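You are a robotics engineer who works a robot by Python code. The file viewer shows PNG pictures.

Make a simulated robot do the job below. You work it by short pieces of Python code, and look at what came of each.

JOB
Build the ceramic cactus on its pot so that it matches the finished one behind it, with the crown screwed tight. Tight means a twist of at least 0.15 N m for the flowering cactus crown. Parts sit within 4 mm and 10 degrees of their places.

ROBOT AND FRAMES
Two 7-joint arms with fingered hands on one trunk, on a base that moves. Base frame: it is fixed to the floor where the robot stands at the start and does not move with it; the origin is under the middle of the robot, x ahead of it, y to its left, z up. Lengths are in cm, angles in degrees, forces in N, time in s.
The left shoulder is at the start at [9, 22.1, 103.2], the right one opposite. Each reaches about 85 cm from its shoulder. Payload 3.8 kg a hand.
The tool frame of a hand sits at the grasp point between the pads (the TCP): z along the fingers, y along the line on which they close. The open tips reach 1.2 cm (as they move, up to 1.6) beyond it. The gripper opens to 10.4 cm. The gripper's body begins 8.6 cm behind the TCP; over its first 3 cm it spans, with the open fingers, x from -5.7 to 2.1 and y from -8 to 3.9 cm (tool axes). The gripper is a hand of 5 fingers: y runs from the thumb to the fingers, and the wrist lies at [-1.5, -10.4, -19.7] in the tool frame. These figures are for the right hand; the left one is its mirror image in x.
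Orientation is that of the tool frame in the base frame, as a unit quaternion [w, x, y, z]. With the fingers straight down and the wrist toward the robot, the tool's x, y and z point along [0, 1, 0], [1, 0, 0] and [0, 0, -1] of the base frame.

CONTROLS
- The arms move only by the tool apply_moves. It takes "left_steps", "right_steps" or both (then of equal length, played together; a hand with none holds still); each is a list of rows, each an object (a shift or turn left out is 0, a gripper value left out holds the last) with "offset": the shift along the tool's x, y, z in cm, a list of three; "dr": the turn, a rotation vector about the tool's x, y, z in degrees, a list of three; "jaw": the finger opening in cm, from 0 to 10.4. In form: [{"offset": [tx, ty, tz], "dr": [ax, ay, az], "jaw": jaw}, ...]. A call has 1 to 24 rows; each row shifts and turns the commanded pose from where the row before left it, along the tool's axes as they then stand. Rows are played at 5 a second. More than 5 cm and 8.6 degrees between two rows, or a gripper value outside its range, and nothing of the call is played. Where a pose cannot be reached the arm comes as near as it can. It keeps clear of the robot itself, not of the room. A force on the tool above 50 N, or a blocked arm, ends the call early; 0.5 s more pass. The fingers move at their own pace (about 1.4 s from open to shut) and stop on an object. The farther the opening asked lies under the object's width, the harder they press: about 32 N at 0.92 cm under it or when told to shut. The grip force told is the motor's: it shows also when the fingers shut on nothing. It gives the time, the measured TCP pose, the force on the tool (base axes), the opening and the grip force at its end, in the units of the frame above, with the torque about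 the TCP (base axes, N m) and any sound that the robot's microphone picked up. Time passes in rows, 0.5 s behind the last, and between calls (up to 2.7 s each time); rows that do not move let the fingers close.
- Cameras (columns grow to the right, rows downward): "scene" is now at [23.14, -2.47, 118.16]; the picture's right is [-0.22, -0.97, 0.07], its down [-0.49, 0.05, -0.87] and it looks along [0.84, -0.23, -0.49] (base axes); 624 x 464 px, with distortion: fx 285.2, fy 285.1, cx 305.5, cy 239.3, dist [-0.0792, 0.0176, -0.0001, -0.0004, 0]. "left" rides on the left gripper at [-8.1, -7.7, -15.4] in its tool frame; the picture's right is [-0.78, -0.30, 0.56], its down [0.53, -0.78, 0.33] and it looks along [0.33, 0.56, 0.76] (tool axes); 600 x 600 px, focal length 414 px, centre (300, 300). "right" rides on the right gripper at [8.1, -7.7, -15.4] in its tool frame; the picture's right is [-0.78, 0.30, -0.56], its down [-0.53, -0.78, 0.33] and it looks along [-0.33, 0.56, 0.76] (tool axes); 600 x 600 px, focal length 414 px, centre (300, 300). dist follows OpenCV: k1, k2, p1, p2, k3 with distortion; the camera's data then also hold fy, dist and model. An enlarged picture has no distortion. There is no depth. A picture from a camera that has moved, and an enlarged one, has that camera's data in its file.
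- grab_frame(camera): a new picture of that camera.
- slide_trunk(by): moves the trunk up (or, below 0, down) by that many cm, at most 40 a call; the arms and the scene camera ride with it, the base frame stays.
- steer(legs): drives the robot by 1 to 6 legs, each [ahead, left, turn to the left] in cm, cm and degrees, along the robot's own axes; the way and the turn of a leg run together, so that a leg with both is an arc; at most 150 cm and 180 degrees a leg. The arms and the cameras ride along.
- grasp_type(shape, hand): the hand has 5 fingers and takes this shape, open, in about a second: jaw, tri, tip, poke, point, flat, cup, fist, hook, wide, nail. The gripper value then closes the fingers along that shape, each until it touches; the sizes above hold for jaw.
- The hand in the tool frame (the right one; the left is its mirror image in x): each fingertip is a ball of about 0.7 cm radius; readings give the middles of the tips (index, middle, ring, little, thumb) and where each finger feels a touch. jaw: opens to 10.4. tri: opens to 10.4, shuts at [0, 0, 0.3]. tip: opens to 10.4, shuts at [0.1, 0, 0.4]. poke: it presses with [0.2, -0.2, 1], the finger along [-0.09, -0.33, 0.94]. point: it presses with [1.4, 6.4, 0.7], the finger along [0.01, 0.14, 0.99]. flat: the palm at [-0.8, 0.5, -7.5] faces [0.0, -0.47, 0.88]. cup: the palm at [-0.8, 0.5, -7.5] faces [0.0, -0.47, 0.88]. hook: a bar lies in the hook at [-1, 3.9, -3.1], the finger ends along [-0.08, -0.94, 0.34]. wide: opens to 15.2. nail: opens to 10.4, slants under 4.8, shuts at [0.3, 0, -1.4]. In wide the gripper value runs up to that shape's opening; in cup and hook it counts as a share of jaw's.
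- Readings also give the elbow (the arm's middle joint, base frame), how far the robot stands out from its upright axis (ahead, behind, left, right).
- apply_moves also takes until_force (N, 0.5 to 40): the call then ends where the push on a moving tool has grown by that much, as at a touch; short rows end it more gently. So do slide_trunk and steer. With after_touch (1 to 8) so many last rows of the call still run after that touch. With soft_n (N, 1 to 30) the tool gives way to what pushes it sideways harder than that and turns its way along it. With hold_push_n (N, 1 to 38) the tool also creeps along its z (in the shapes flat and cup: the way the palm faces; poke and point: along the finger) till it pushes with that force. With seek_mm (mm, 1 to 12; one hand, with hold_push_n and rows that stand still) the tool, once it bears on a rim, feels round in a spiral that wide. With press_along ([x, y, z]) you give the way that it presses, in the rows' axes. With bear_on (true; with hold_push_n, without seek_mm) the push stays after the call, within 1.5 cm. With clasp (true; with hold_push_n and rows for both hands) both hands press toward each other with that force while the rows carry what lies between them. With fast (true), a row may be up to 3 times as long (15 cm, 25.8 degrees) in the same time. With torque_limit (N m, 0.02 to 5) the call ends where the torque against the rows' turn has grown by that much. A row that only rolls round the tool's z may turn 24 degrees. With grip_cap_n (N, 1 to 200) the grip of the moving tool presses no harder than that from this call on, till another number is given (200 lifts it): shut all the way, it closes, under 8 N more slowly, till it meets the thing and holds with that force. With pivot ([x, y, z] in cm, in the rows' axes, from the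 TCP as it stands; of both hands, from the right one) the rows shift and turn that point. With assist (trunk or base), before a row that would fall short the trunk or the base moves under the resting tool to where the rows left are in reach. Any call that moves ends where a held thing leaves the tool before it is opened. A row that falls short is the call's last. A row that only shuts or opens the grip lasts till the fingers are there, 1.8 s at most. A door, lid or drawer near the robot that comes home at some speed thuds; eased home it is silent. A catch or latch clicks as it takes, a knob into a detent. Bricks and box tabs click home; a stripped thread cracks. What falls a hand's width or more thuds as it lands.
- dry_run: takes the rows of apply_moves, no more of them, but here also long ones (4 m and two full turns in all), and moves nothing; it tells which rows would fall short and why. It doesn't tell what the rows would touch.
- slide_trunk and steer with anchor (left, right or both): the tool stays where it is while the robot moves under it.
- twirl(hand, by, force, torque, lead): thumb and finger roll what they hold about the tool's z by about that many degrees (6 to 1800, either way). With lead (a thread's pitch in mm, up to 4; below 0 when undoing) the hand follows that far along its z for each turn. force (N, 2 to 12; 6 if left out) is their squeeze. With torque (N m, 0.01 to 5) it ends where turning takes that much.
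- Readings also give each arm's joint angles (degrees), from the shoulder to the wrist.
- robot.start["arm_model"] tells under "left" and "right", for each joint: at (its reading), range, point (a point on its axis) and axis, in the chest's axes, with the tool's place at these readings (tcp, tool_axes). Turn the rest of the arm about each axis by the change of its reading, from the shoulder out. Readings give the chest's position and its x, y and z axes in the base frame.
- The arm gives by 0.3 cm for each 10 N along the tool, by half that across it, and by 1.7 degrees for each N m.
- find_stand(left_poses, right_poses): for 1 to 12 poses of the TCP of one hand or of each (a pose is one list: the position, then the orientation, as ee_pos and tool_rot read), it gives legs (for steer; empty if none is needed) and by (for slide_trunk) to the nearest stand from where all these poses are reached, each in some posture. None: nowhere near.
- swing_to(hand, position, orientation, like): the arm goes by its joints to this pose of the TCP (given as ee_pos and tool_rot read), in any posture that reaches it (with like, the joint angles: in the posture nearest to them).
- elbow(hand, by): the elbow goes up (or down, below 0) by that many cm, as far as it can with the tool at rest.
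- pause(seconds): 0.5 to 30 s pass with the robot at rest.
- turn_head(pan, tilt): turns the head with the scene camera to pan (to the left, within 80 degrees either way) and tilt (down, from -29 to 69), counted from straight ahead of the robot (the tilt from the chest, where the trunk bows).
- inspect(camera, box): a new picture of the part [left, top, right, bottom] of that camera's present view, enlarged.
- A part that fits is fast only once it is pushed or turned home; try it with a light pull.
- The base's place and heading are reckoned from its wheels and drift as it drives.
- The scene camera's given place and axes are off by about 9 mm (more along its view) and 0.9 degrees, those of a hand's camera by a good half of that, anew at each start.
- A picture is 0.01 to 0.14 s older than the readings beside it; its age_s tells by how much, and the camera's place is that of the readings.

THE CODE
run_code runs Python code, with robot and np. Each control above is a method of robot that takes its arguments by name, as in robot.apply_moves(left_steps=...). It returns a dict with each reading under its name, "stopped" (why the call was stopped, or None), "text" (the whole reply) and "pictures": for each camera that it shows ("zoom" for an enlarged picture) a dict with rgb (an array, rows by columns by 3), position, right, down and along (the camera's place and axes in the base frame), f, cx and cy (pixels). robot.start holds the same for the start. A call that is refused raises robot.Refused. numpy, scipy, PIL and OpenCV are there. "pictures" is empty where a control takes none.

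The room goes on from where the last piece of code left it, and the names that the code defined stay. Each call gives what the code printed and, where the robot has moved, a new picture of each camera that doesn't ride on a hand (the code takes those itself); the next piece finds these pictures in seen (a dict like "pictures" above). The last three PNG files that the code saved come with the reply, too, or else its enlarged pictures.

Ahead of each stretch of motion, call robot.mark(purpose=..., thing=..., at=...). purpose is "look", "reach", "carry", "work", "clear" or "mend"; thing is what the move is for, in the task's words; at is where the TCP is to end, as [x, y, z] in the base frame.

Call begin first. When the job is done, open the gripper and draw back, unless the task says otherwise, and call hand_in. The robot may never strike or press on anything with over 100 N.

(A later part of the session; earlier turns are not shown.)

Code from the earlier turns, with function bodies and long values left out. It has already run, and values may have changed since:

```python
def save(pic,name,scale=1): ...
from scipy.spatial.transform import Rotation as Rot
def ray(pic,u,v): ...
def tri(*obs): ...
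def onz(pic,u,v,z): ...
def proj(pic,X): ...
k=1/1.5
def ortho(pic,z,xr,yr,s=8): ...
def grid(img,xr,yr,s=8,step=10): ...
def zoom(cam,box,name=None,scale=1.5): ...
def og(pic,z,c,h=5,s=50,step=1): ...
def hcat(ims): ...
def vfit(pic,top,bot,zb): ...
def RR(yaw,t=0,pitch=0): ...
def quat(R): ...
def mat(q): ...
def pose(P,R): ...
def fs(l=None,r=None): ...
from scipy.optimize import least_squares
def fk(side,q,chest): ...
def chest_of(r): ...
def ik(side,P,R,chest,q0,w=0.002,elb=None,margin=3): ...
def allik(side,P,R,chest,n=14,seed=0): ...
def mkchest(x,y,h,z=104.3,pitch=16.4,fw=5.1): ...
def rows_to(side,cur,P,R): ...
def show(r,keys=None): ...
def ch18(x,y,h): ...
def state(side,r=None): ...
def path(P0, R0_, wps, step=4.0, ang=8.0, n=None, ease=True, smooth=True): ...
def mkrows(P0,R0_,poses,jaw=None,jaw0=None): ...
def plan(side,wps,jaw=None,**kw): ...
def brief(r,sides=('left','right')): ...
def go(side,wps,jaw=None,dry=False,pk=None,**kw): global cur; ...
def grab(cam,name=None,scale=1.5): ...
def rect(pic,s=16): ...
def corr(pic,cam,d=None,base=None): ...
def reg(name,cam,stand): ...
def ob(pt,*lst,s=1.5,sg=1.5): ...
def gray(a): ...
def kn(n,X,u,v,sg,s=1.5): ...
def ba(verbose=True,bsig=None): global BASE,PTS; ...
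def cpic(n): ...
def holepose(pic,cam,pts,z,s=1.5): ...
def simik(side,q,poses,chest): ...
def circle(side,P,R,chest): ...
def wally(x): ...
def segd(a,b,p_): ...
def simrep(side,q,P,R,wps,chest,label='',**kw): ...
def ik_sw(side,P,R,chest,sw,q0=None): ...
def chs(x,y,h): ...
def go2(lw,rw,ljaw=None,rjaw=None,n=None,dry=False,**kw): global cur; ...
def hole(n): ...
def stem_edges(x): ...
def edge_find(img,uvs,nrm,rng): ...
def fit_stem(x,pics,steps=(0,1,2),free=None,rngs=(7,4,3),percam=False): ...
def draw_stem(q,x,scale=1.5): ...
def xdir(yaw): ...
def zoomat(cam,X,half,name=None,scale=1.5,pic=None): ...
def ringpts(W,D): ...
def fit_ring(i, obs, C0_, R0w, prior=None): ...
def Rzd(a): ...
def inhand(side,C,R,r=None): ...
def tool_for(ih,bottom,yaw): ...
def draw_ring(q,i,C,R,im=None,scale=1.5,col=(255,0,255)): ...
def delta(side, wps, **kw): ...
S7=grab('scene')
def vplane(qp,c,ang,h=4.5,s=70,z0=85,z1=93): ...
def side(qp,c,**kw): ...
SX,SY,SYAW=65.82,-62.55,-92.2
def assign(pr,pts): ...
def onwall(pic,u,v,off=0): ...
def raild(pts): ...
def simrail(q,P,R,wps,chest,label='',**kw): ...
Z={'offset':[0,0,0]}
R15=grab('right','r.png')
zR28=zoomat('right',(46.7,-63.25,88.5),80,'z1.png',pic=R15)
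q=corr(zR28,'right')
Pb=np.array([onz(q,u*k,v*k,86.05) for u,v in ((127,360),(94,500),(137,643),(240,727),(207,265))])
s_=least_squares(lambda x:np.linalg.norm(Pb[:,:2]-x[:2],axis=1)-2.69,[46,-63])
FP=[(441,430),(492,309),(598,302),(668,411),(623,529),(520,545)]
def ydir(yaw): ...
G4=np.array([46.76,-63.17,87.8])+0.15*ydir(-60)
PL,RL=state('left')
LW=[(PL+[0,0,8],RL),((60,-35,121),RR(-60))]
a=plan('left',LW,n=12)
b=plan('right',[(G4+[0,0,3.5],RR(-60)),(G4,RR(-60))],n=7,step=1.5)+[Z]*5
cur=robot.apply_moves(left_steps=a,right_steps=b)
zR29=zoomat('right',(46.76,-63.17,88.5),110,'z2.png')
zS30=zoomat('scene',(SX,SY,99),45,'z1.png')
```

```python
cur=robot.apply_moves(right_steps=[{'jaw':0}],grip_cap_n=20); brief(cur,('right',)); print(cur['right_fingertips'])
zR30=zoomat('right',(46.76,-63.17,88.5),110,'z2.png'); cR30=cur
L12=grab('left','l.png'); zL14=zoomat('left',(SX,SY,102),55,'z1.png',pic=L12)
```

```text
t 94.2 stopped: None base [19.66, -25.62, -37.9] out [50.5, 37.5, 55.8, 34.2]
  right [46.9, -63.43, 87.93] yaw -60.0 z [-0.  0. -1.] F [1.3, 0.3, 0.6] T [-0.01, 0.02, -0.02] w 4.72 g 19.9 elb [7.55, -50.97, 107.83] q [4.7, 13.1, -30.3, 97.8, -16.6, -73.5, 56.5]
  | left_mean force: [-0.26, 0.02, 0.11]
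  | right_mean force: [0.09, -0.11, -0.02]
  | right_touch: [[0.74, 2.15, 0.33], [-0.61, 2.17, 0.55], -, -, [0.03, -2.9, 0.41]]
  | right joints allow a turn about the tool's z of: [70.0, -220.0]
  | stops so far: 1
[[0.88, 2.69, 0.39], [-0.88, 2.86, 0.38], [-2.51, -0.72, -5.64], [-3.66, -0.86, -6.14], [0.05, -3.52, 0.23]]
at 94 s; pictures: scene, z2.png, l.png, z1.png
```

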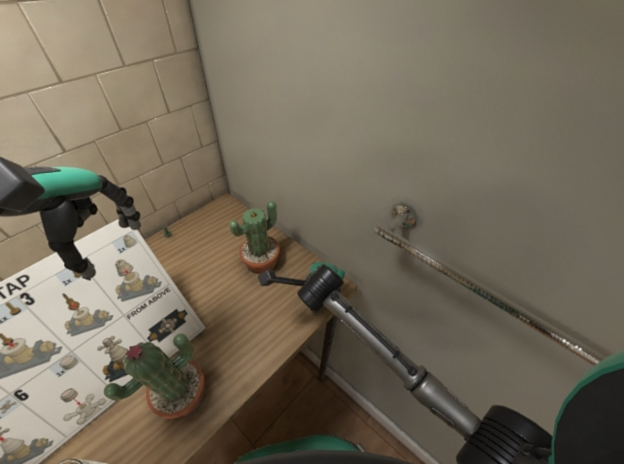

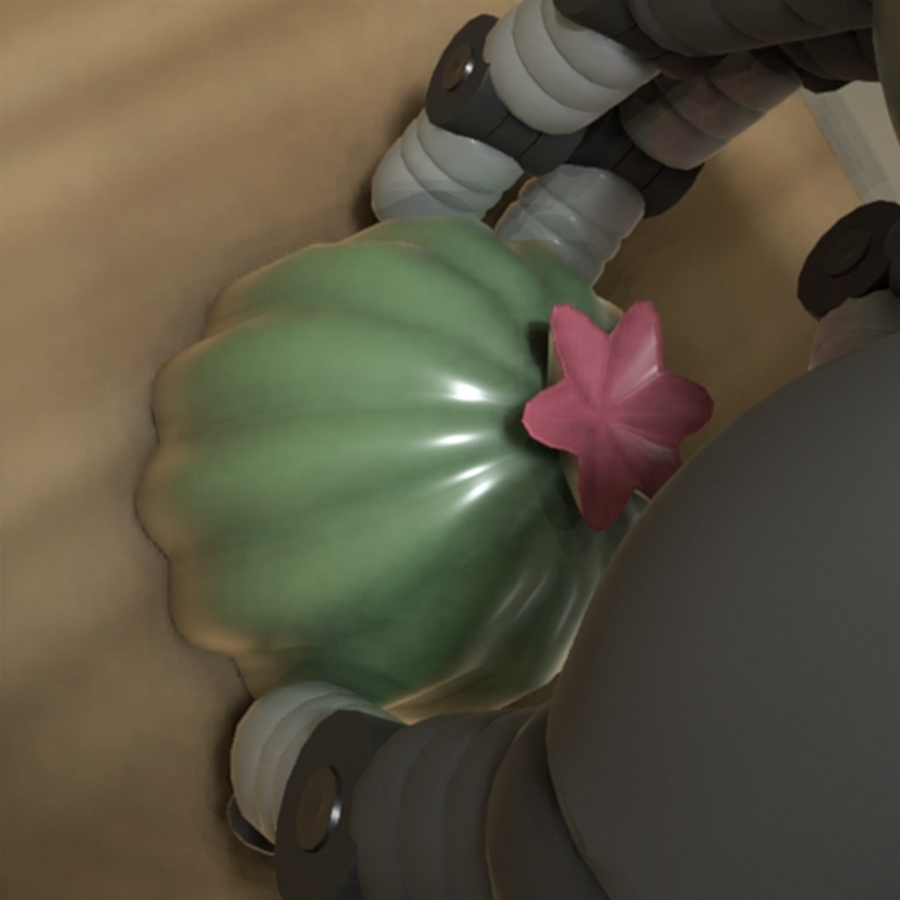

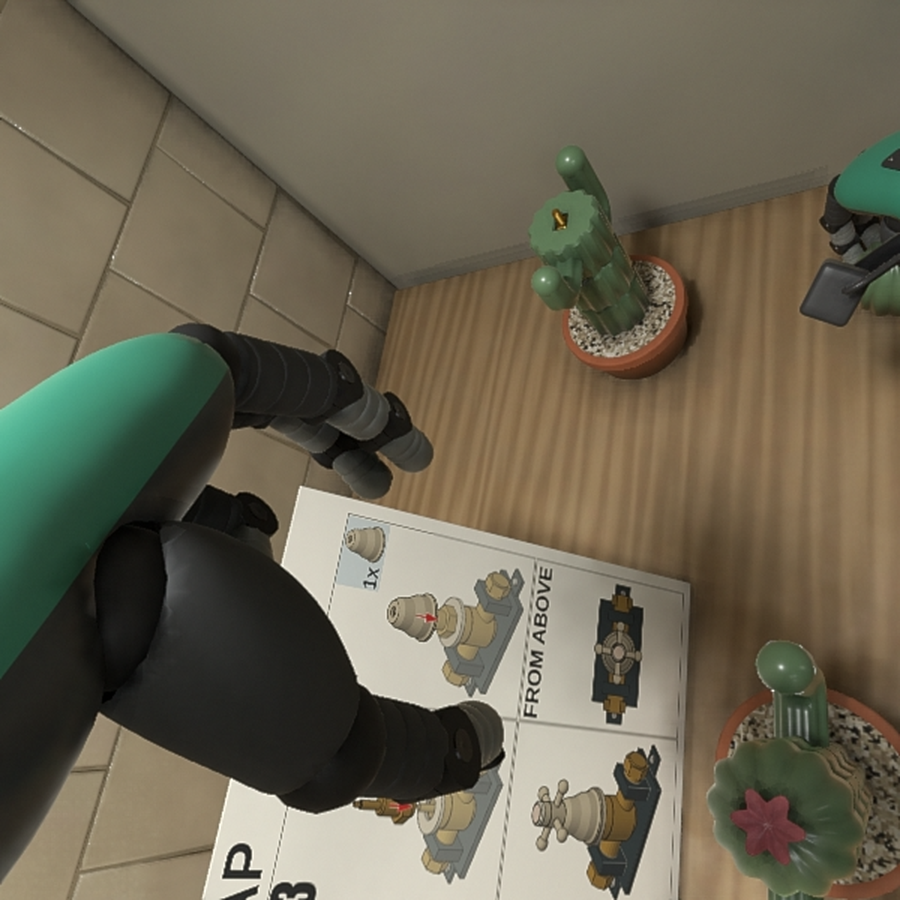

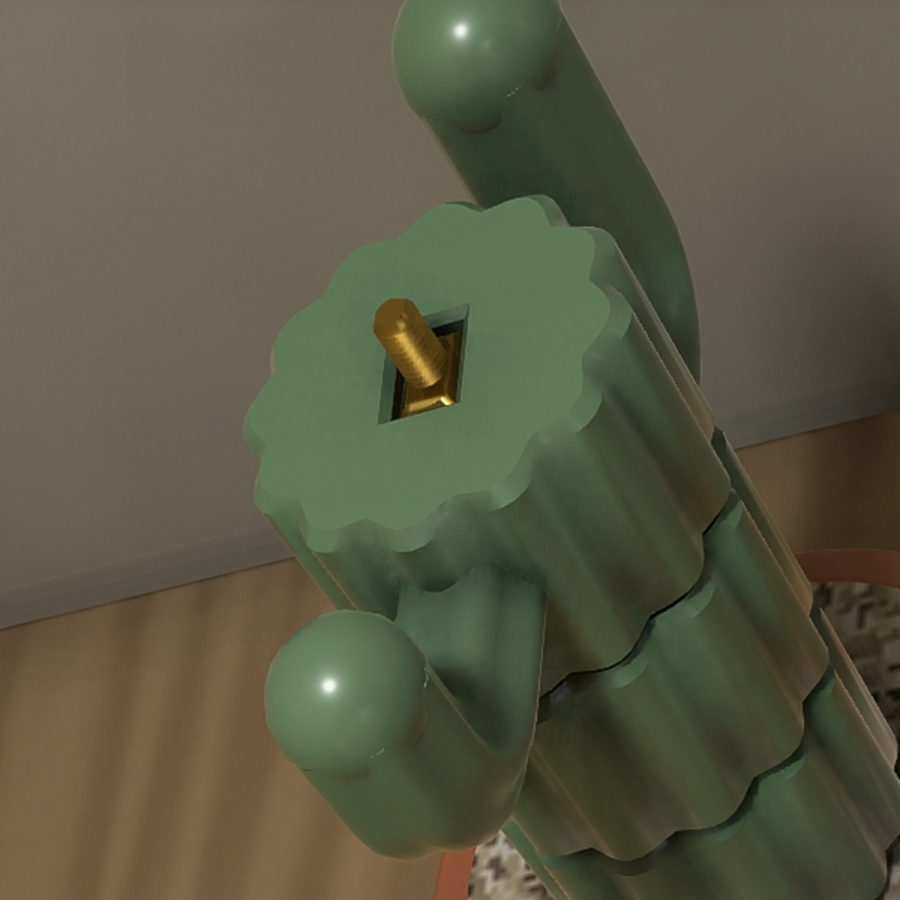

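```python
CM={}
for i in range(6): a=np.radians(60*i); CM['f%d'%i]=np.array([1.17*np.cos(a),1.17*np.sin(a),5.0])
for i in range(12): a=np.radians(30*i); CM['r%d'%i]=np.array([2.69*np.cos(a),2.69*np.sin(a),0.05])
def fit_crown(obs,C0_,R0w,prior=None,auto=True):
    L=[]
    for q,kind,pts in obs:
        pr={n:proj(q,C0_+R0w@CM[n])[0]*1.5 for n in CM if n[0]==kind}
        for n,u,v in assign(pr,pts): L.append((q,CM[n],np.array([u,v])/1.5,1.0 if kind=='f' else 0.6))
    def f(x):
        R=Rot.from_rotvec(np.radians(x[3:])).as_matrix()@R0w
        e=[w*(proj(q,C0_+x[:3]+R@m)[0]-uv_) for q,m,uv_,w in L]
        if prior is not None: e.append(x/np.array(prior))
        return np.concatenate(e)
    s=least_squares(f,np.zeros(6),loss='soft_l1'); R=Rot.from_rotvec(np.radians(s.x[3:])).as_matrix()@R0w; C=C0_+s.x[:3]
    print('crown base',C,'flower',C+5*R[:,2],'yaw %.1f'%np.degrees(np.arctan2(R[1,0],R[0,0])),'tilt',np.degrees(R[:2,2]),'rms %.2f'%np.sqrt((s.fun**2).mean()))
    return C,R
Pf=np.array([onz(corr(zR28,'right'),u*k,v*k,91) for u,v in FP]); a0=np.degrees(np.arctan2(*(Pf[0]-Pf.mean(0))[1::-1]))%60; print(a0)
q=corr(zR29,'right'); fit_crown([(q,'f',[(526,407),(561,295),(646,292),(716,398),(602,521)]),(q,'r',[(160,372),(141,497),(183,622),(275,703)])],np.array([46.76,-63.17,86]),Rzd(a0))
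q=corr(zR30,'right'); C4,Rc4=fit_crown([(q,'f',[(523,417),(559,305),(644,301),(713,407),(599,530)]),(q,'r',[(156,382),(136,507),(179,632)])],np.array([46.76,-63.17,86]),Rzd(a0),prior=[1,1,.1,1,1,9])
IH4=inhand('right',C4,Rc4); print(IH4[0],IH4[1][:,2])
def crown_tool(base,yaw,ih=None):
    ih=ih or IH4; Rt=RR(yaw); up=Rt@ih[1][:,2]; Rt=Rot.align_vectors([[0,0,1]],[up])[0].as_matrix()@Rt
    return np.array(base,float)-Rt@ih[0],Rt
P0,R0_=state('right'); Pt,Rt=crown_tool((65.76,-62.5,105.5),18); print(Pt)
W=[(P0+[1,0.5,12],R0_),((56,-62,108.5),RR(-35)),(Pt+[-1.5,0,1.2],RR(12)),(Pt,Rt)]
ch=chest_of(cur); s=simrail(cur['right_joint angles'],P0,R0_,W,ch,'over'); simrep('right',cur['right_joint angles'],P0,R0_,W,ch)
s=simrail(*s,[(Pt-[0,0,1.5],Rt)],ch,'down');s=simrail(*s,[(Pt-[0,0,1.5],RR(-58))],ch,'turn')
```

```text
59.91246043958534
crown base [ 46.68 -63.36  86.17] flower [ 46.71 -63.37  91.17] yaw 60.7 tilt [ 0.35 -0.17] rms 1.72
crown base [ 46.6  -63.27  86.11] flower [ 46.65 -63.33  91.11] yaw 60.4 tilt [ 0.54 -0.71] rms 1.38
[-0.17 -0.29  1.82] [-0.    0.01 -1.  ]
[ 65.96 -62.25 107.32]
over err 0.00 q [ 48.   3. -27.  66.  42. -77. -31.] elb [ 26. -58. 119.]
    elbow-rail [17.4 17.  16.6 15.7 14.3 13.2 12.2 11.5 11.  10.5 10.4 10.5 11.2 11.6]
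    forearm-rail [14.  14.  14.8 14.7 13.8 13.  12.3 11.6 11.1 10.7 10.6 10.7 11.2 11.5]
 n 14 maxerr 0.00 q [ 48.   3. -27.  66.  42. -77. -31.] elb [ 26. -58. 119.] elbow-wall 16.6 wrist-wall 9.4 forearm-stem 24.5 arm-model 28.8 minElbZ 108 j6min -93
down err 0.00 q [ 48.   3. -27.  65.  42. -75. -32.] elb [ 25. -58. 118.]
    elbow-rail [11.6]
    forearm-rail [11.1]
turn err 0.00 q [ 42.  -9. -31.  70. -14. -88.  50.] elb [ 28. -52. 117.]
    elbow-rail [11.6 11.7 12.  12.5 13.1 13.7 14.5 15.2 16.  16.8 17.2]
    forearm-rail [11.1 11.3 11.7 12.2 12.9 13.7 14.5 15.3 16.2 17.  17.4]
at 94 s; pictures: none, as the robot has not moved
```

```python
Pt,Rt=crown_tool((65.76,-62.5,105.5),15)
W=[(P0+[3,1,13],R0_),((60,-61.5,109),RR(-60)),(Pt+[-0.5,0,1.5],RR(-15)),(Pt,Rt)]
s=simrail(cur['right_joint angles'],P0,R0_,W,ch,'over')
for sw in (10,0):
    q_,e,p2=ik_sw('right',P0,R0_,ch,sw,q0=np.array(cur['right_joint angles'])); print('SW',sw,q_.round(0),p2[3]); simrail(q_,P0,R0_,W,ch,' over')
for sw in (0,15,30,45,60,90):
    q_,e,p2=ik_sw('right',Pt-[0,0,2],Rt,ch,sw,q0=s[0]); print(sw,q_.round(0),p2[3],np.round(raild(p2),1))
```

```text
over err 0.00 q [ 47.   2. -25.  68.  39. -77. -28.] elb [ 26. -58. 118.]
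    elbow-rail [17.4 17.1 16.8 16.4 16.1 16.  16.1 15.5 14.8 14.1 13.5 13.  12.6 12.2 12.  11.9 11.9]
    forearm-rail [14.1 14.3 15.1 15.5 15.7 16.  16.4 15.9 15.2 14.5 13.8 13.3 12.8 12.3 11.9 11.7 11.6]
SW 10 [  2.   8. -25.  98. -20. -72.  51.] [  8.37 -47.82 107.12]
 over err 0.00 q [ 46.  -1. -20.  68.  34. -79. -31.] elb [ 26. -56. 118.]
    elbow-rail [20.3 20.1 19.8 19.4 18.9 18.6 18.5 17.8 17.  16.3 15.6 14.9 14.3 13.8 13.4 13.1 13.1]
    forearm-rail [14.1 14.3 15.4 16.7 17.4 17.9 18.3 17.7 16.9 16.1 15.3 14.6 14.  13.3 12.8 12.3 12.2]
SW 0 [ -1.   0. -19.  98. -25. -69.  44.] [  9.4  -44.27 106.86]
 over err 0.00 q [ 44.  -6. -13.  68.  27. -81. -35.] elb [ 27. -54. 117.]
    elbow-rail [23.9 23.8 23.6 23.2 22.6 22.  21.6 20.9 20.1 19.2 18.3 17.5 16.8 16.1 15.5 15.  14.8]
    forearm-rail [14.1 14.3 15.6 17.2 18.6 19.7 20.3 19.8 18.9 17.9 17.  16.2 15.3 14.5 13.7 13.1 12.9]
0 [ 42.  -9.  -9.  66.  24. -80. -38.] [ 27.14 -52.89 116.77] [15.9 12.5]
15 [ 45.  -0. -21.  66.  35. -76. -31.] [ 25.65 -56.3  117.26] [12.8 11.4]
30 [ 49.   7. -34.  66.  46. -71. -25.] [ 24.43 -59.56 118.66] [10.5 10.5]
45 [ 54.  14. -47.  66.  57. -65. -20.] [ 23.58 -62.45 120.89] [10.1 10.5]
60 [ 62.  19. -61.  66.  68. -58. -16.] [ 23.15 -64.78 123.79] [11.8 12. ]
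90 [ 74.  23. -83.  66.  83. -48. -13.] [ 23.29 -66.81 128.56] [16.1 14.4]
at 94 s; pictures: none, as the robot has not moved
```

```python
robot.mark(purpose='carry',thing='flowering cactus crown',at=crown_tool((65.76,-62.5,104.2),15)[0].tolist())
go('right',W,pk=dict(step=3.3))
print(raild(fk('right',cur['right_joint angles'],chest_of(cur))[2]))
R16=grab('right'); cR16=cur
zR31=zoomat('right',(SX,SY,105.5),135,'z1.png',pic=R16)
zS31=zoomat('scene',(SX,SY,105),39,'z2.png')
zL15=zoomat('left',(SX,SY,105.5),55,'z3.png')
```

```text
t 98.3 stopped: None base [19.66, -25.62, -37.9] out [65.0, 37.5, 55.8, 34.4]
  right [65.73, -62.18, 107.56] yaw 15.0 z [ 0.01  0.   -1.  ] F [1.0, -0.3, -1.3] T [0.02, 0.01, 0.0] w 4.01 g 19.6 elb [23.56, -62.57, 120.76] q [53.3, 12.7, -43.0, 69.1, 53.6, -68.8, -19.3]
  | right_touch: [[0.69, 2.2, 0.39], [-0.8, 2.23, 0.42], -, -, [0.03, -3.0, 0.4]]
  | right joints allow a turn about the tool's z of: [120.0, -40.0]
  | stops so far: 1
(np.float64(10.314641064175266), np.float64(11.060078908896655))
at 98 s; pictures: scene, z1.png, z2.png, z3.png
```

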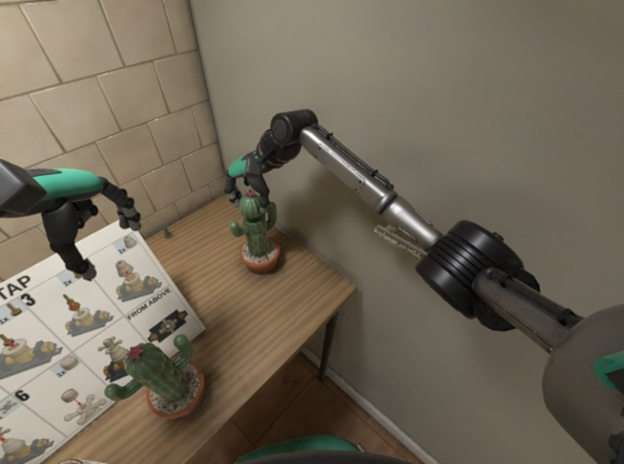

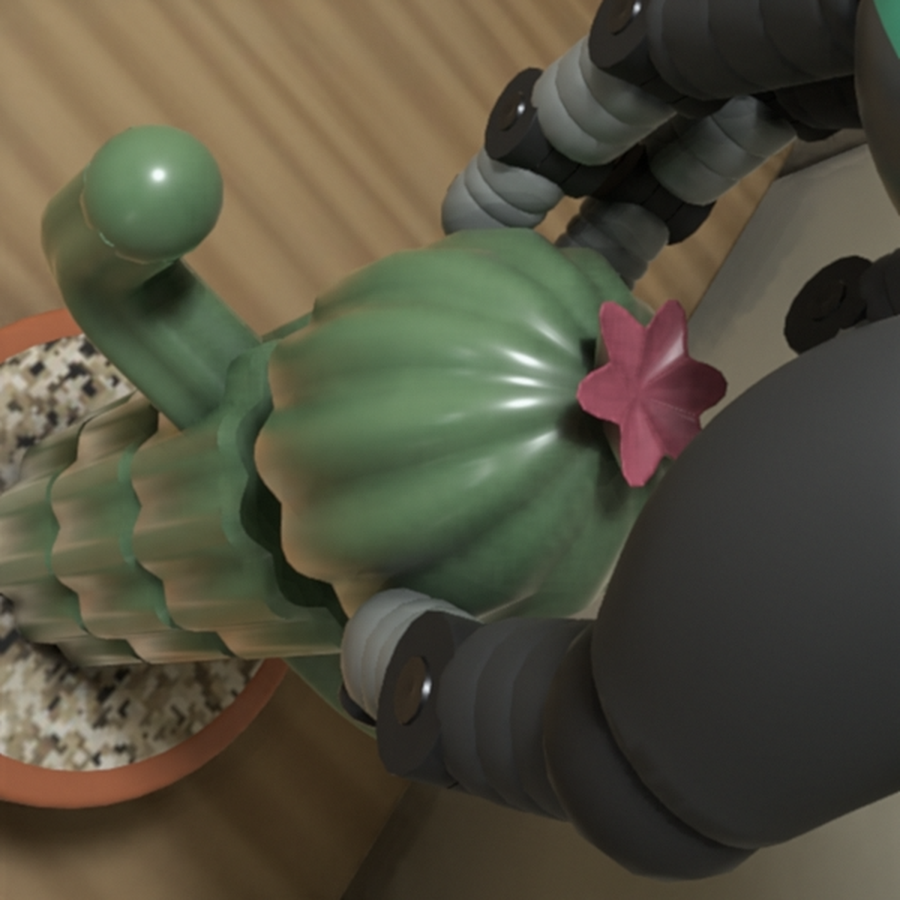

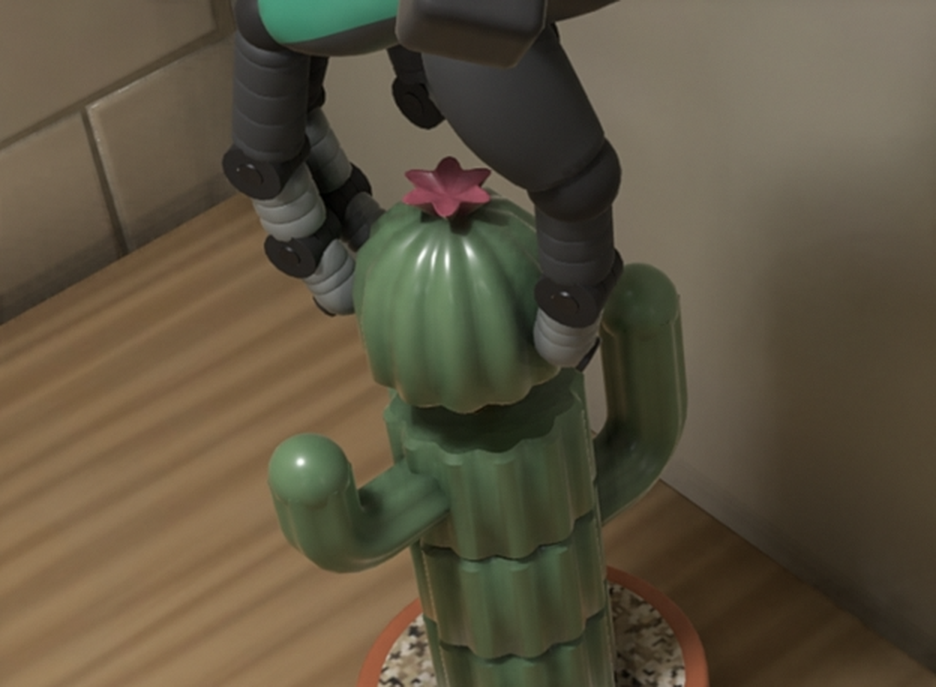

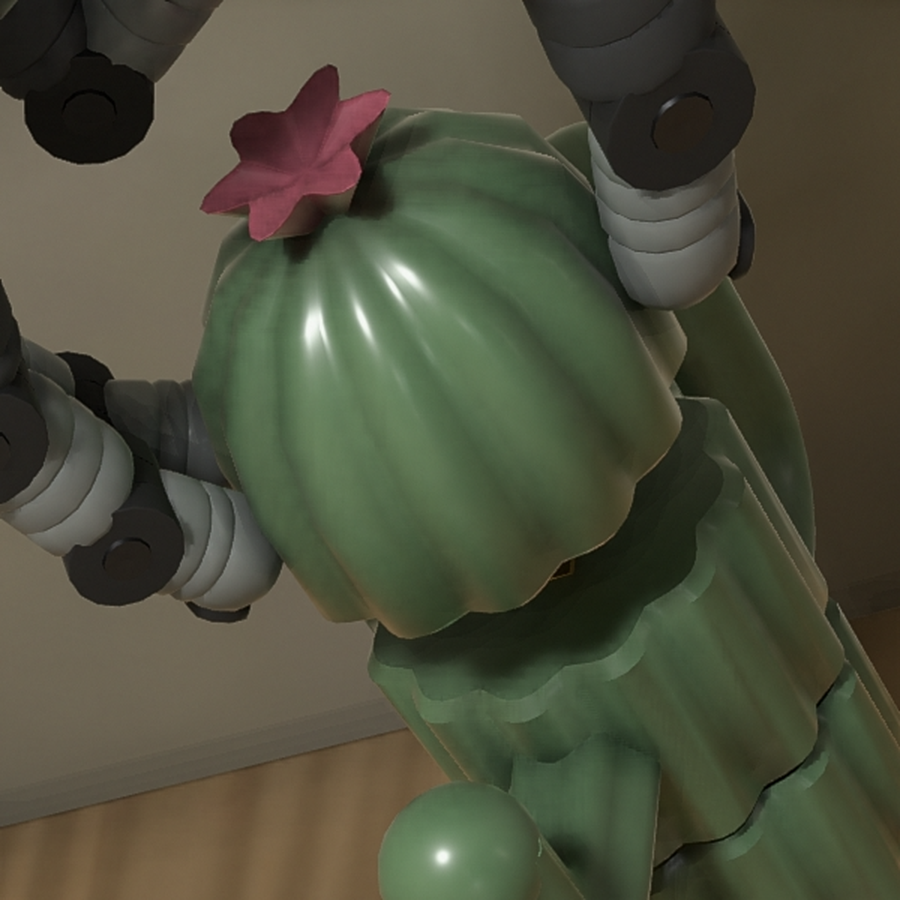

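```python
P0,R0_=state('right'); ql,qs,qr=corr(zL15,'left'),corr(zS31,'scene'),corr(zR31,'right')
TIP,res=tri((corr(zL14,'left'),396*k,313*k),(corr(zS30,'scene'),455*k,215*k)); print('stud tip',TIP,res)
# ring 3 top seen by the two still cameras
q14,q30=corr(zL14,'left'),corr(zS30,'scene')
Hc=[tri((q14,a[0]*k,a[1]*k),(q30,b[0]*k,b[1]*k)) for a,b in (((378,424),(428,244)),((461,403),(453,263)),((470,303),(488,240)))]; print(Hc,(Hc[0][0]+Hc[2][0])/2)
oL=[(ql,'f',[(331,66),(389,92),(359,180),(259,240),(202,208),(238,120)]),(ql,'r',[(334,621),(410,638),(512,610),(611,538),(679,424)])]
oS=[(qs,'f',[(450,157),(490,171),(489,200),(446,218),(404,201),(406,173)]),(qs,'r',[(381,385),(415,406),(464,412),(516,401),(552,376)])]
oR=[(qr,'f',[(579,396),(607,302),(674,301),(727,385),(639,486)]),(qr,'r',[(273,358),(255,450),(292,562)])]
Cg,Rg=P0+R0_@IH4[0],R0_@IH4[1]
Cr,Rcr=fit_crown(oR,Cg,Rg); Cr,Rcr=fit_crown(oR,Cr,Rcr)
for o in (oL,oS): fit_crown(o,Cr,Rcr)
C4,Rc4=fit_crown(oL+oS,Cr,Rcr)
```

```text
stud tip [ 65.23 -62.23 105.06] [0.07, 0.07]
[(array([ 65.9 , -61.57, 103.97]), [0.04, 0.04]), (array([ 64.8 , -61.56, 103.9 ]), [0.03, 0.03]), (array([ 64.67, -62.88, 104.05]), [0.02, 0.02])] [ 65.29 -62.23 104.01]
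crown base [ 65.67 -62.18 105.43] flower [ 65.66 -62.35 110.43] yaw 135.8 tilt [-0.17 -1.93] rms 1.60
crown base [ 65.67 -62.18 105.43] flower [ 65.66 -62.35 110.43] yaw 135.8 tilt [-0.17 -1.93] rms 1.60
crown base [ 65.23 -62.05 105.74] flower [ 65.2  -62.25 110.73] yaw 135.0 tilt [-0.34 -2.3 ] rms 1.65
crown base [ 65.47 -62.15 105.54] flower [ 65.51 -62.35 110.53] yaw 135.7 tilt [ 0.52 -2.32] rms 1.16
crown base [ 65.15 -61.92 105.91] flower [ 65.1  -62.06 110.91] yaw 135.3 tilt [-0.64 -1.6 ] rms 1.54
at 98 s; pictures: none, as the robot has not moved
```

```python
def about(side,pivot,dP,rv):
    P0,R0_=state(side); dR=Rot.from_rotvec(np.radians(rv)).as_matrix()
    return np.array(pivot)+dR@(P0-pivot)+np.array(dP,float),dR@R0_
IH4=inhand('right',Cr,Rcr); print(IH4[0])
rv=(-1.9,0.3,0)
go('right',[about('right',Cr,(0.10,-0.32,-0.35),rv),about('right',Cr,(0.10,-0.32,-0.5),rv),about('right',Cr,(0.10,-0.32,-2.2),rv)],pk=dict(step=0.22,ang=1.0,smooth=False,ease=False),until_force=3.5)
zR32=zoomat('right',(SX,SY,104.5),135,'z1.png'); cR32=cur
zS32=zoomat('scene',(SX,SY,105),39,'z2.png')
zL16=zoomat('left',(SX,SY,105.5),55,'z3.png')
```

```text
[ 0.02 -0.08  2.13]
t 100.7 stopped: stopped in row 9 (right hand): the force on the tool changed by as much as was asked; the commanded pose now lies on the row's line, as far along as the tool got base [19.66, -25.62, -37.9] out [65.1, 37.5, 55.8, 34.2]
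  right [65.99, -62.34, 105.98] yaw 14.8 z [ 0.01 -0.03 -1.  ] F [2.8, -0.7, 0.1] T [-0.07, 0.02, -0.04] w 4.0 g 19.9 elb [23.58, -61.83, 120.45] q [52.7, 12.5, -44.0, 68.1, 52.0, -67.1, -20.0]
  | right_touch: [[0.71, 2.31, 0.39], [-0.79, 2.34, 0.44], -, -, [-0.08, -3.04, 0.4]]
  | right joints allow a turn about the tool's z of: [120.0, -40.0]
  | stops so far: 1
  | stopped in row 9 (right hand): the force on the tool changed by as much as was asked; the commanded pose now lies on the row's line, as far along as the tool got
at 101 s; pictures: scene, z1.png, z2.png, z3.png
```

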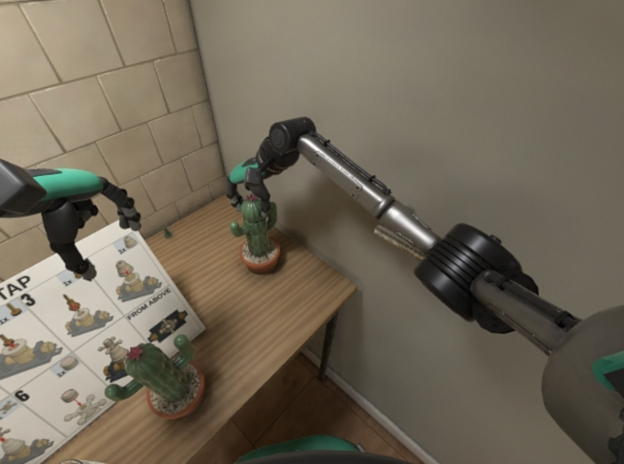

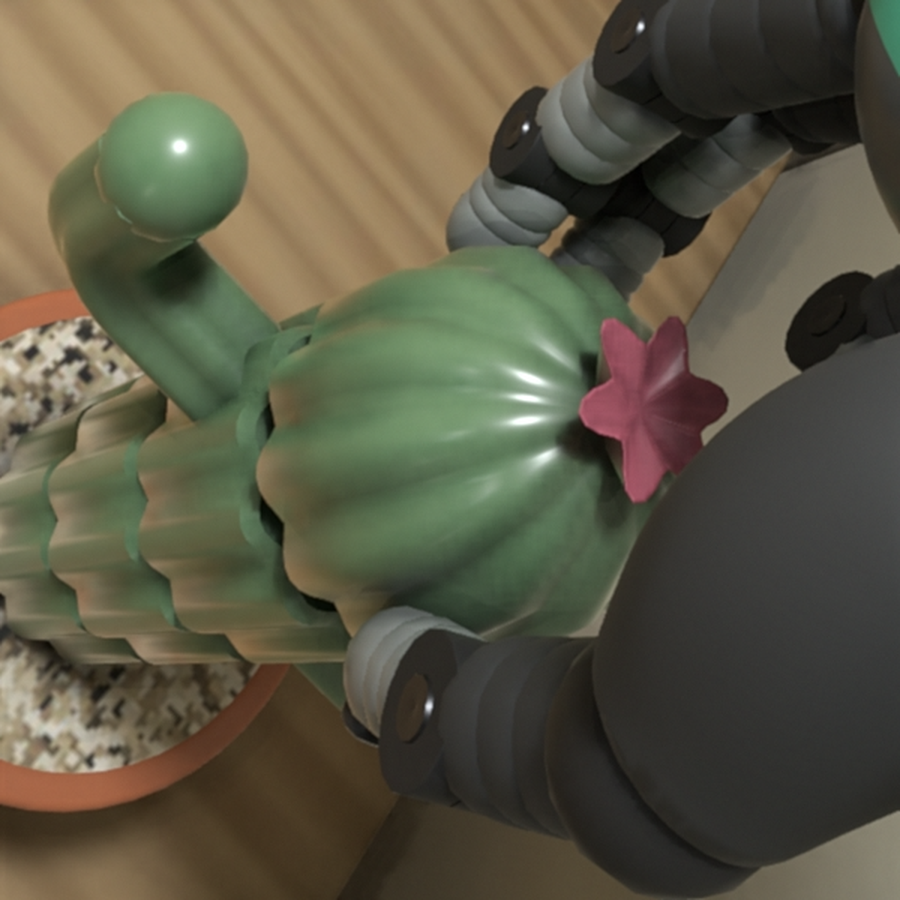

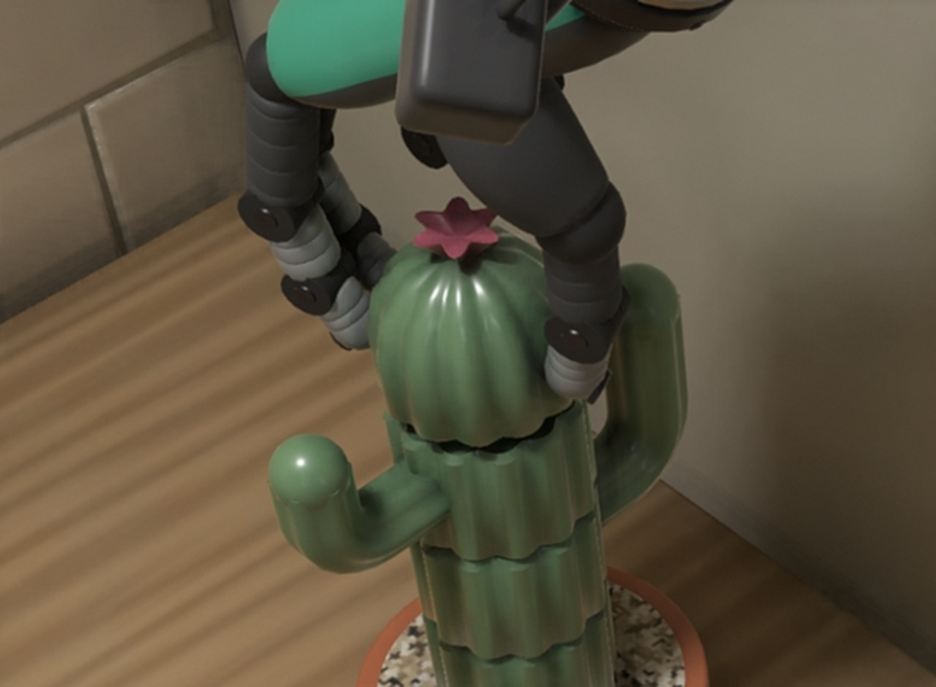

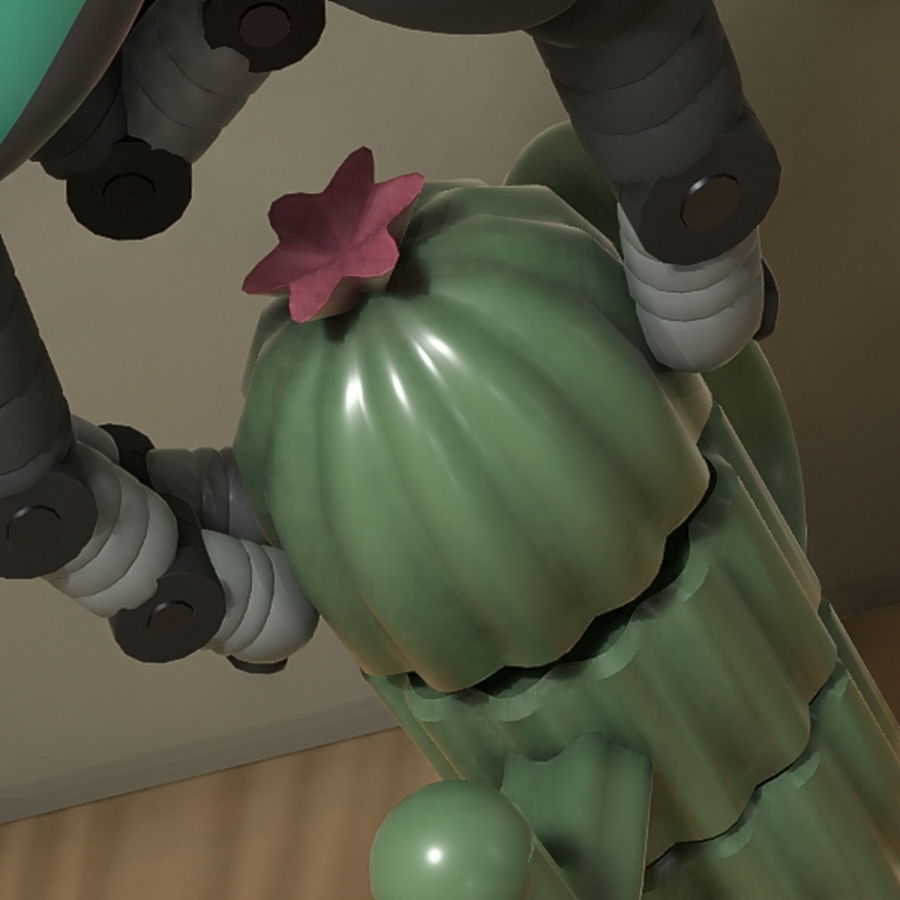

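```python
def same(pic,ref):
    q=dict(pic); q.update({k_:ref[k_] for k_ in ('position','right','down','along')}); return q
ql,qs,qr=corr(same(zL16,zL14),'left'),corr(same(zS32,zS30),'scene'),corr(zR32,'right')
print(zL14['position'],zL15['position'],zL16['position'],zL14['cx'],zL15['cx'],zL16['cx'])
print('short arm tip check',[onz(corr(same(z_,zL14),'left'),u*k,v*k,105) for z_,u,v in ((zL14,329,686),(zL15,443,857),(zL16,434,855))])
oL=[(ql,'f',[(366,148),(423,175),(396,263),(300,321),(243,290),(277,202)]),(ql,'r',[(370,672),(447,692),(547,663),(643,590),(708,478)])]
oS=[(qs,'f',[(459,198),(498,240),(456,259),(414,241),(416,213)]),(qs,'r',[(394,417),(427,437),(476,446),(527,436),(563,411)])]
oR=[(qr,'f',[(580,412),(609,319),(675,317),(728,401),(641,502)]),(qr,'r',[(275,374),(257,466),(294,578)])]
P0,R0_=state('right'); Cr,Rcr=fit_crown(oR,P0+R0_@IH4[0],R0_@IH4[1])
C4,Rc4=fit_crown(oL+oS,C4+[0.1,-0.32,-1.55],Rcr); print('stud',TIP)
```

```text
[ 49.14 -32.25 136.6 ] [ 49.15 -32.27 136.59] [ 49.29 -32.32 136.5 ] -120.0 -44.7 -52.9
short arm tip check [array([ 65.69, -56.9 , 105.  ]), array([ 65.67, -56.89, 105.  ]), array([ 65.63, -56.93, 105.  ])]
crown base [ 65.75 -62.54 103.97] flower [ 65.74 -62.55 108.97] yaw 135.8 tilt [-0.1  -0.21] rms 1.69
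crown base [ 65.23 -62.31 104.4 ] flower [ 65.24 -62.31 109.4 ] yaw 135.1 tilt [0.01 0.01] rms 2.03
stud [ 65.23 -62.23 105.06]
at 101 s; pictures: none, as the robot has not moved
```

```python
robot.mark(purpose='work',thing='flowering cactus crown',at=[65.9,-62.4,105.2])
P0,R0_=state('right'); ax=R0_.T@np.array([0,0,-1.]); piv=R0_.T@(Cr-P0); print(ax,piv)
sh=R0_.T@np.array([0.04,0.05,0])
rows=[{'offset':(sh if i==0 else np.zeros(3)).tolist(),'dr':(ax*a_).tolist()} for i,a_ in enumerate([5,8.4,8.4,8.4,8.4,8.4,8.4,8.4,8.2])]
cur=robot.apply_moves(right_steps=rows,pivot=piv.tolist(),hold_push_n=4,press_along=ax.tolist(),torque_limit=0.14); brief(cur,('right',))
def fixzoom(name=None):
    a=zoom('left',[350,85,460,195],name and name+'L.png'); b=zoom('scene',[205,180,311,258],name and name+'S.png'); return same(a,zL14),same(b,zS30)
print(proj(corr(L12,'left'),(SX,SY,105.5)),proj(corr(S7,'scene'),(SX,SY,103)))
zl,zs=fixzoom('z'); zr=zoomat('right',(SX,SY,104.5),135,'z1.png')
```

```text
[ 0.03 -0.    1.  ] [-0.07 -0.29  2.01]
t 103.0 stopped: None base [19.66, -25.62, -37.9] out [65.2, 37.5, 55.8, 31.3]
  right [66.03, -62.8, 105.89] yaw -56.9 z [-0.02 -0.02 -1.  ] F [1.9, -3.3, 2.9] T [0.04, 0.03, 0.07] w 4.02 g 19.8 elb [27.22, -56.26, 119.11] q [50.0, -0.1, -46.1, 69.2, 1.3, -88.3, 58.7]
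  | right_touch: [[0.68, 2.3, 0.41], [-0.67, 2.36, 0.57], -, -, [0.04, -3.01, 0.3]]
  | right joints allow a turn about the tool's z of: [40.0, -110.0]
  | stops so far: 1
[[363.02 136.77]] [[253.79 217.29]]
at 103 s; pictures: scene, zL.png, zS.png, z1.png
```

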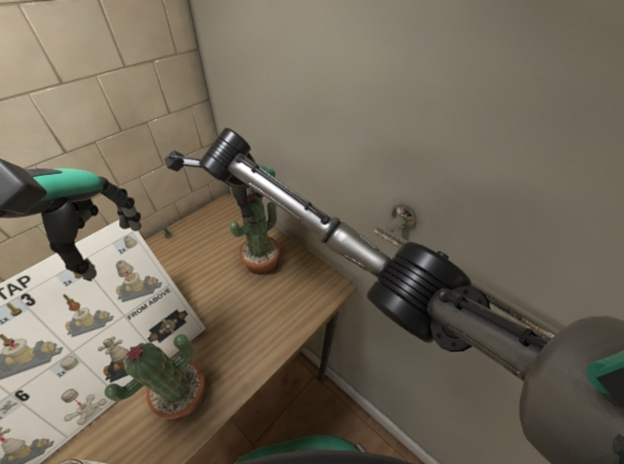

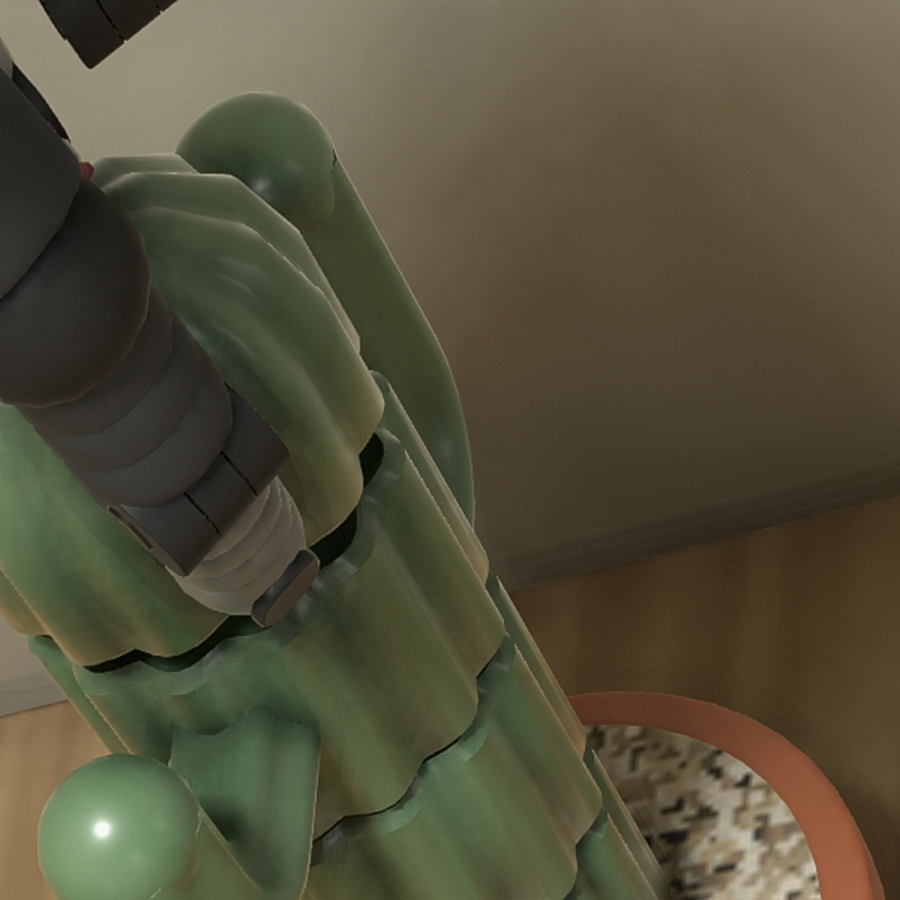

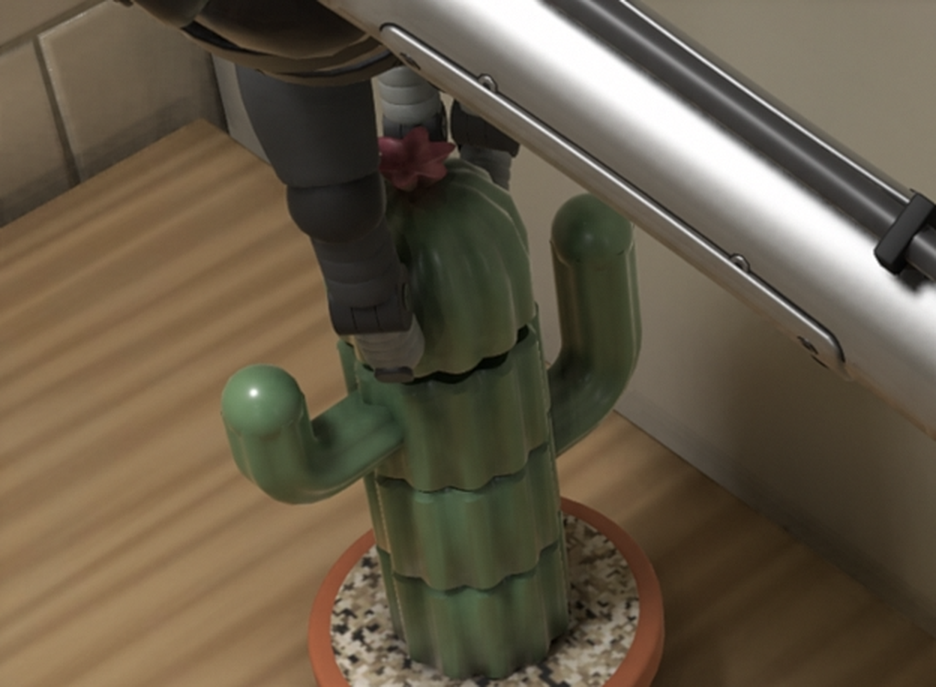

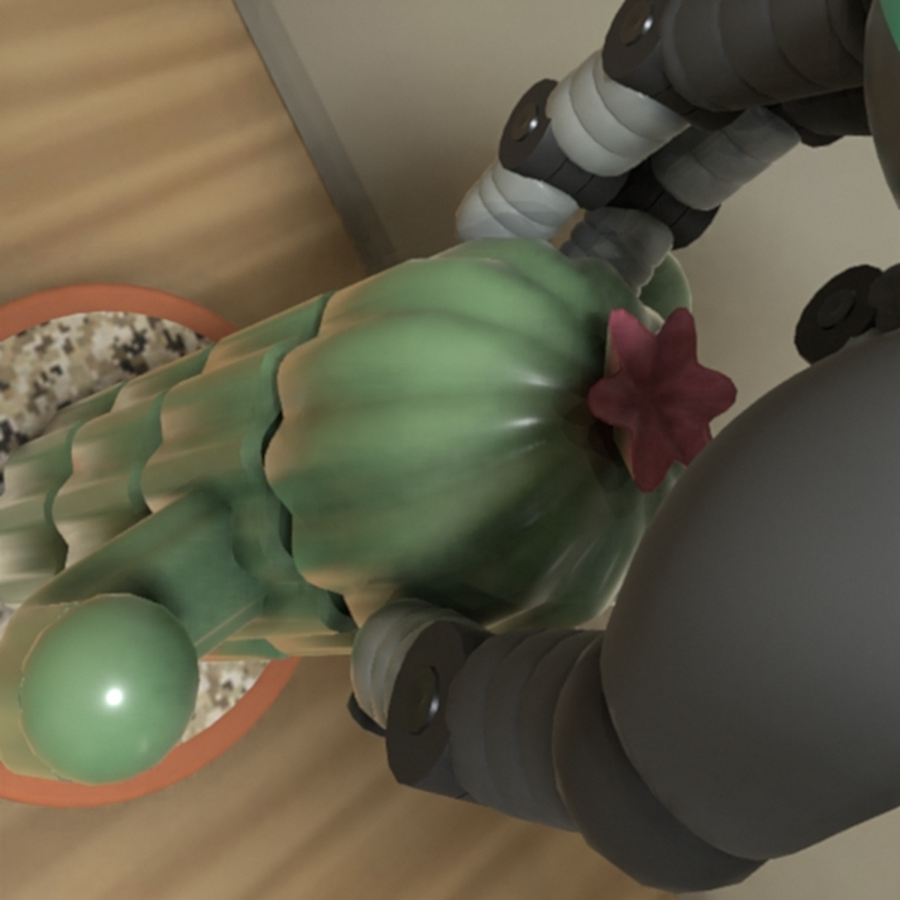

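```python
P0,R0_=state('right')
AX=P0[:2]-0.28*ydir(-56.9)[:2]; print(AX)
Pl=np.array([*(AX+0.38*ydir(-57)[:2]),105.85]); Rl=RR(-57)
PV=[0,-0.38,0]
rows=[{'jaw':6.4}]+mkrows(P0,R0_,[(Pl,Rl)])
def rollrows(angs):
    # pure rolls about the tool z through the pivot PV, written as TCP steps
    out=[]
    for a_ in angs:
        Rz=Rzd(a_); out.append({'offset':(np.array(PV)-Rz@np.array(PV)).tolist(),'dr':[0,0,float(a_)]})
    return out
try:
    cur=robot.apply_moves(right_steps=rows+rollrows([-14,-22,-22,-14]))
except robot.Refused as e: print('refused',e)
brief(cur,('right',))
def fixzoom(name=None):
    a=zoom('left',[308,82,418,192],name and name+'L.png'); b=zoom('scene',[201,178,307,256],name and name+'S.png'); return same(a,zL14),same(b,zS30)
zl2,zs2=fixzoom('z'); zr2=zoomat('right',(SX,SY,104.5),135,'z1.png')
```

```text
[ 65.88 -62.57]
t 106.5 stopped: None base [19.66, -25.62, -37.9] out [65.4, 37.5, 55.8, 33.4]
  right [66.09, -62.41, 105.57] yaw 14.5 z [ 0.   -0.01 -1.  ] F [0.0, -0.3, -0.6] T [0.02, 0.01, 0.01] w 6.59 g 0.1 elb [24.11, -61.01, 120.43] q [52.4, 10.7, -41.9, 65.7, 51.5, -67.9, -21.4]
  | right joints allow a turn about the tool's z of: [120.0, -40.0]
  | stops so far: 1
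at 107 s; pictures: scene, zL.png, zS.png, z1.png
```

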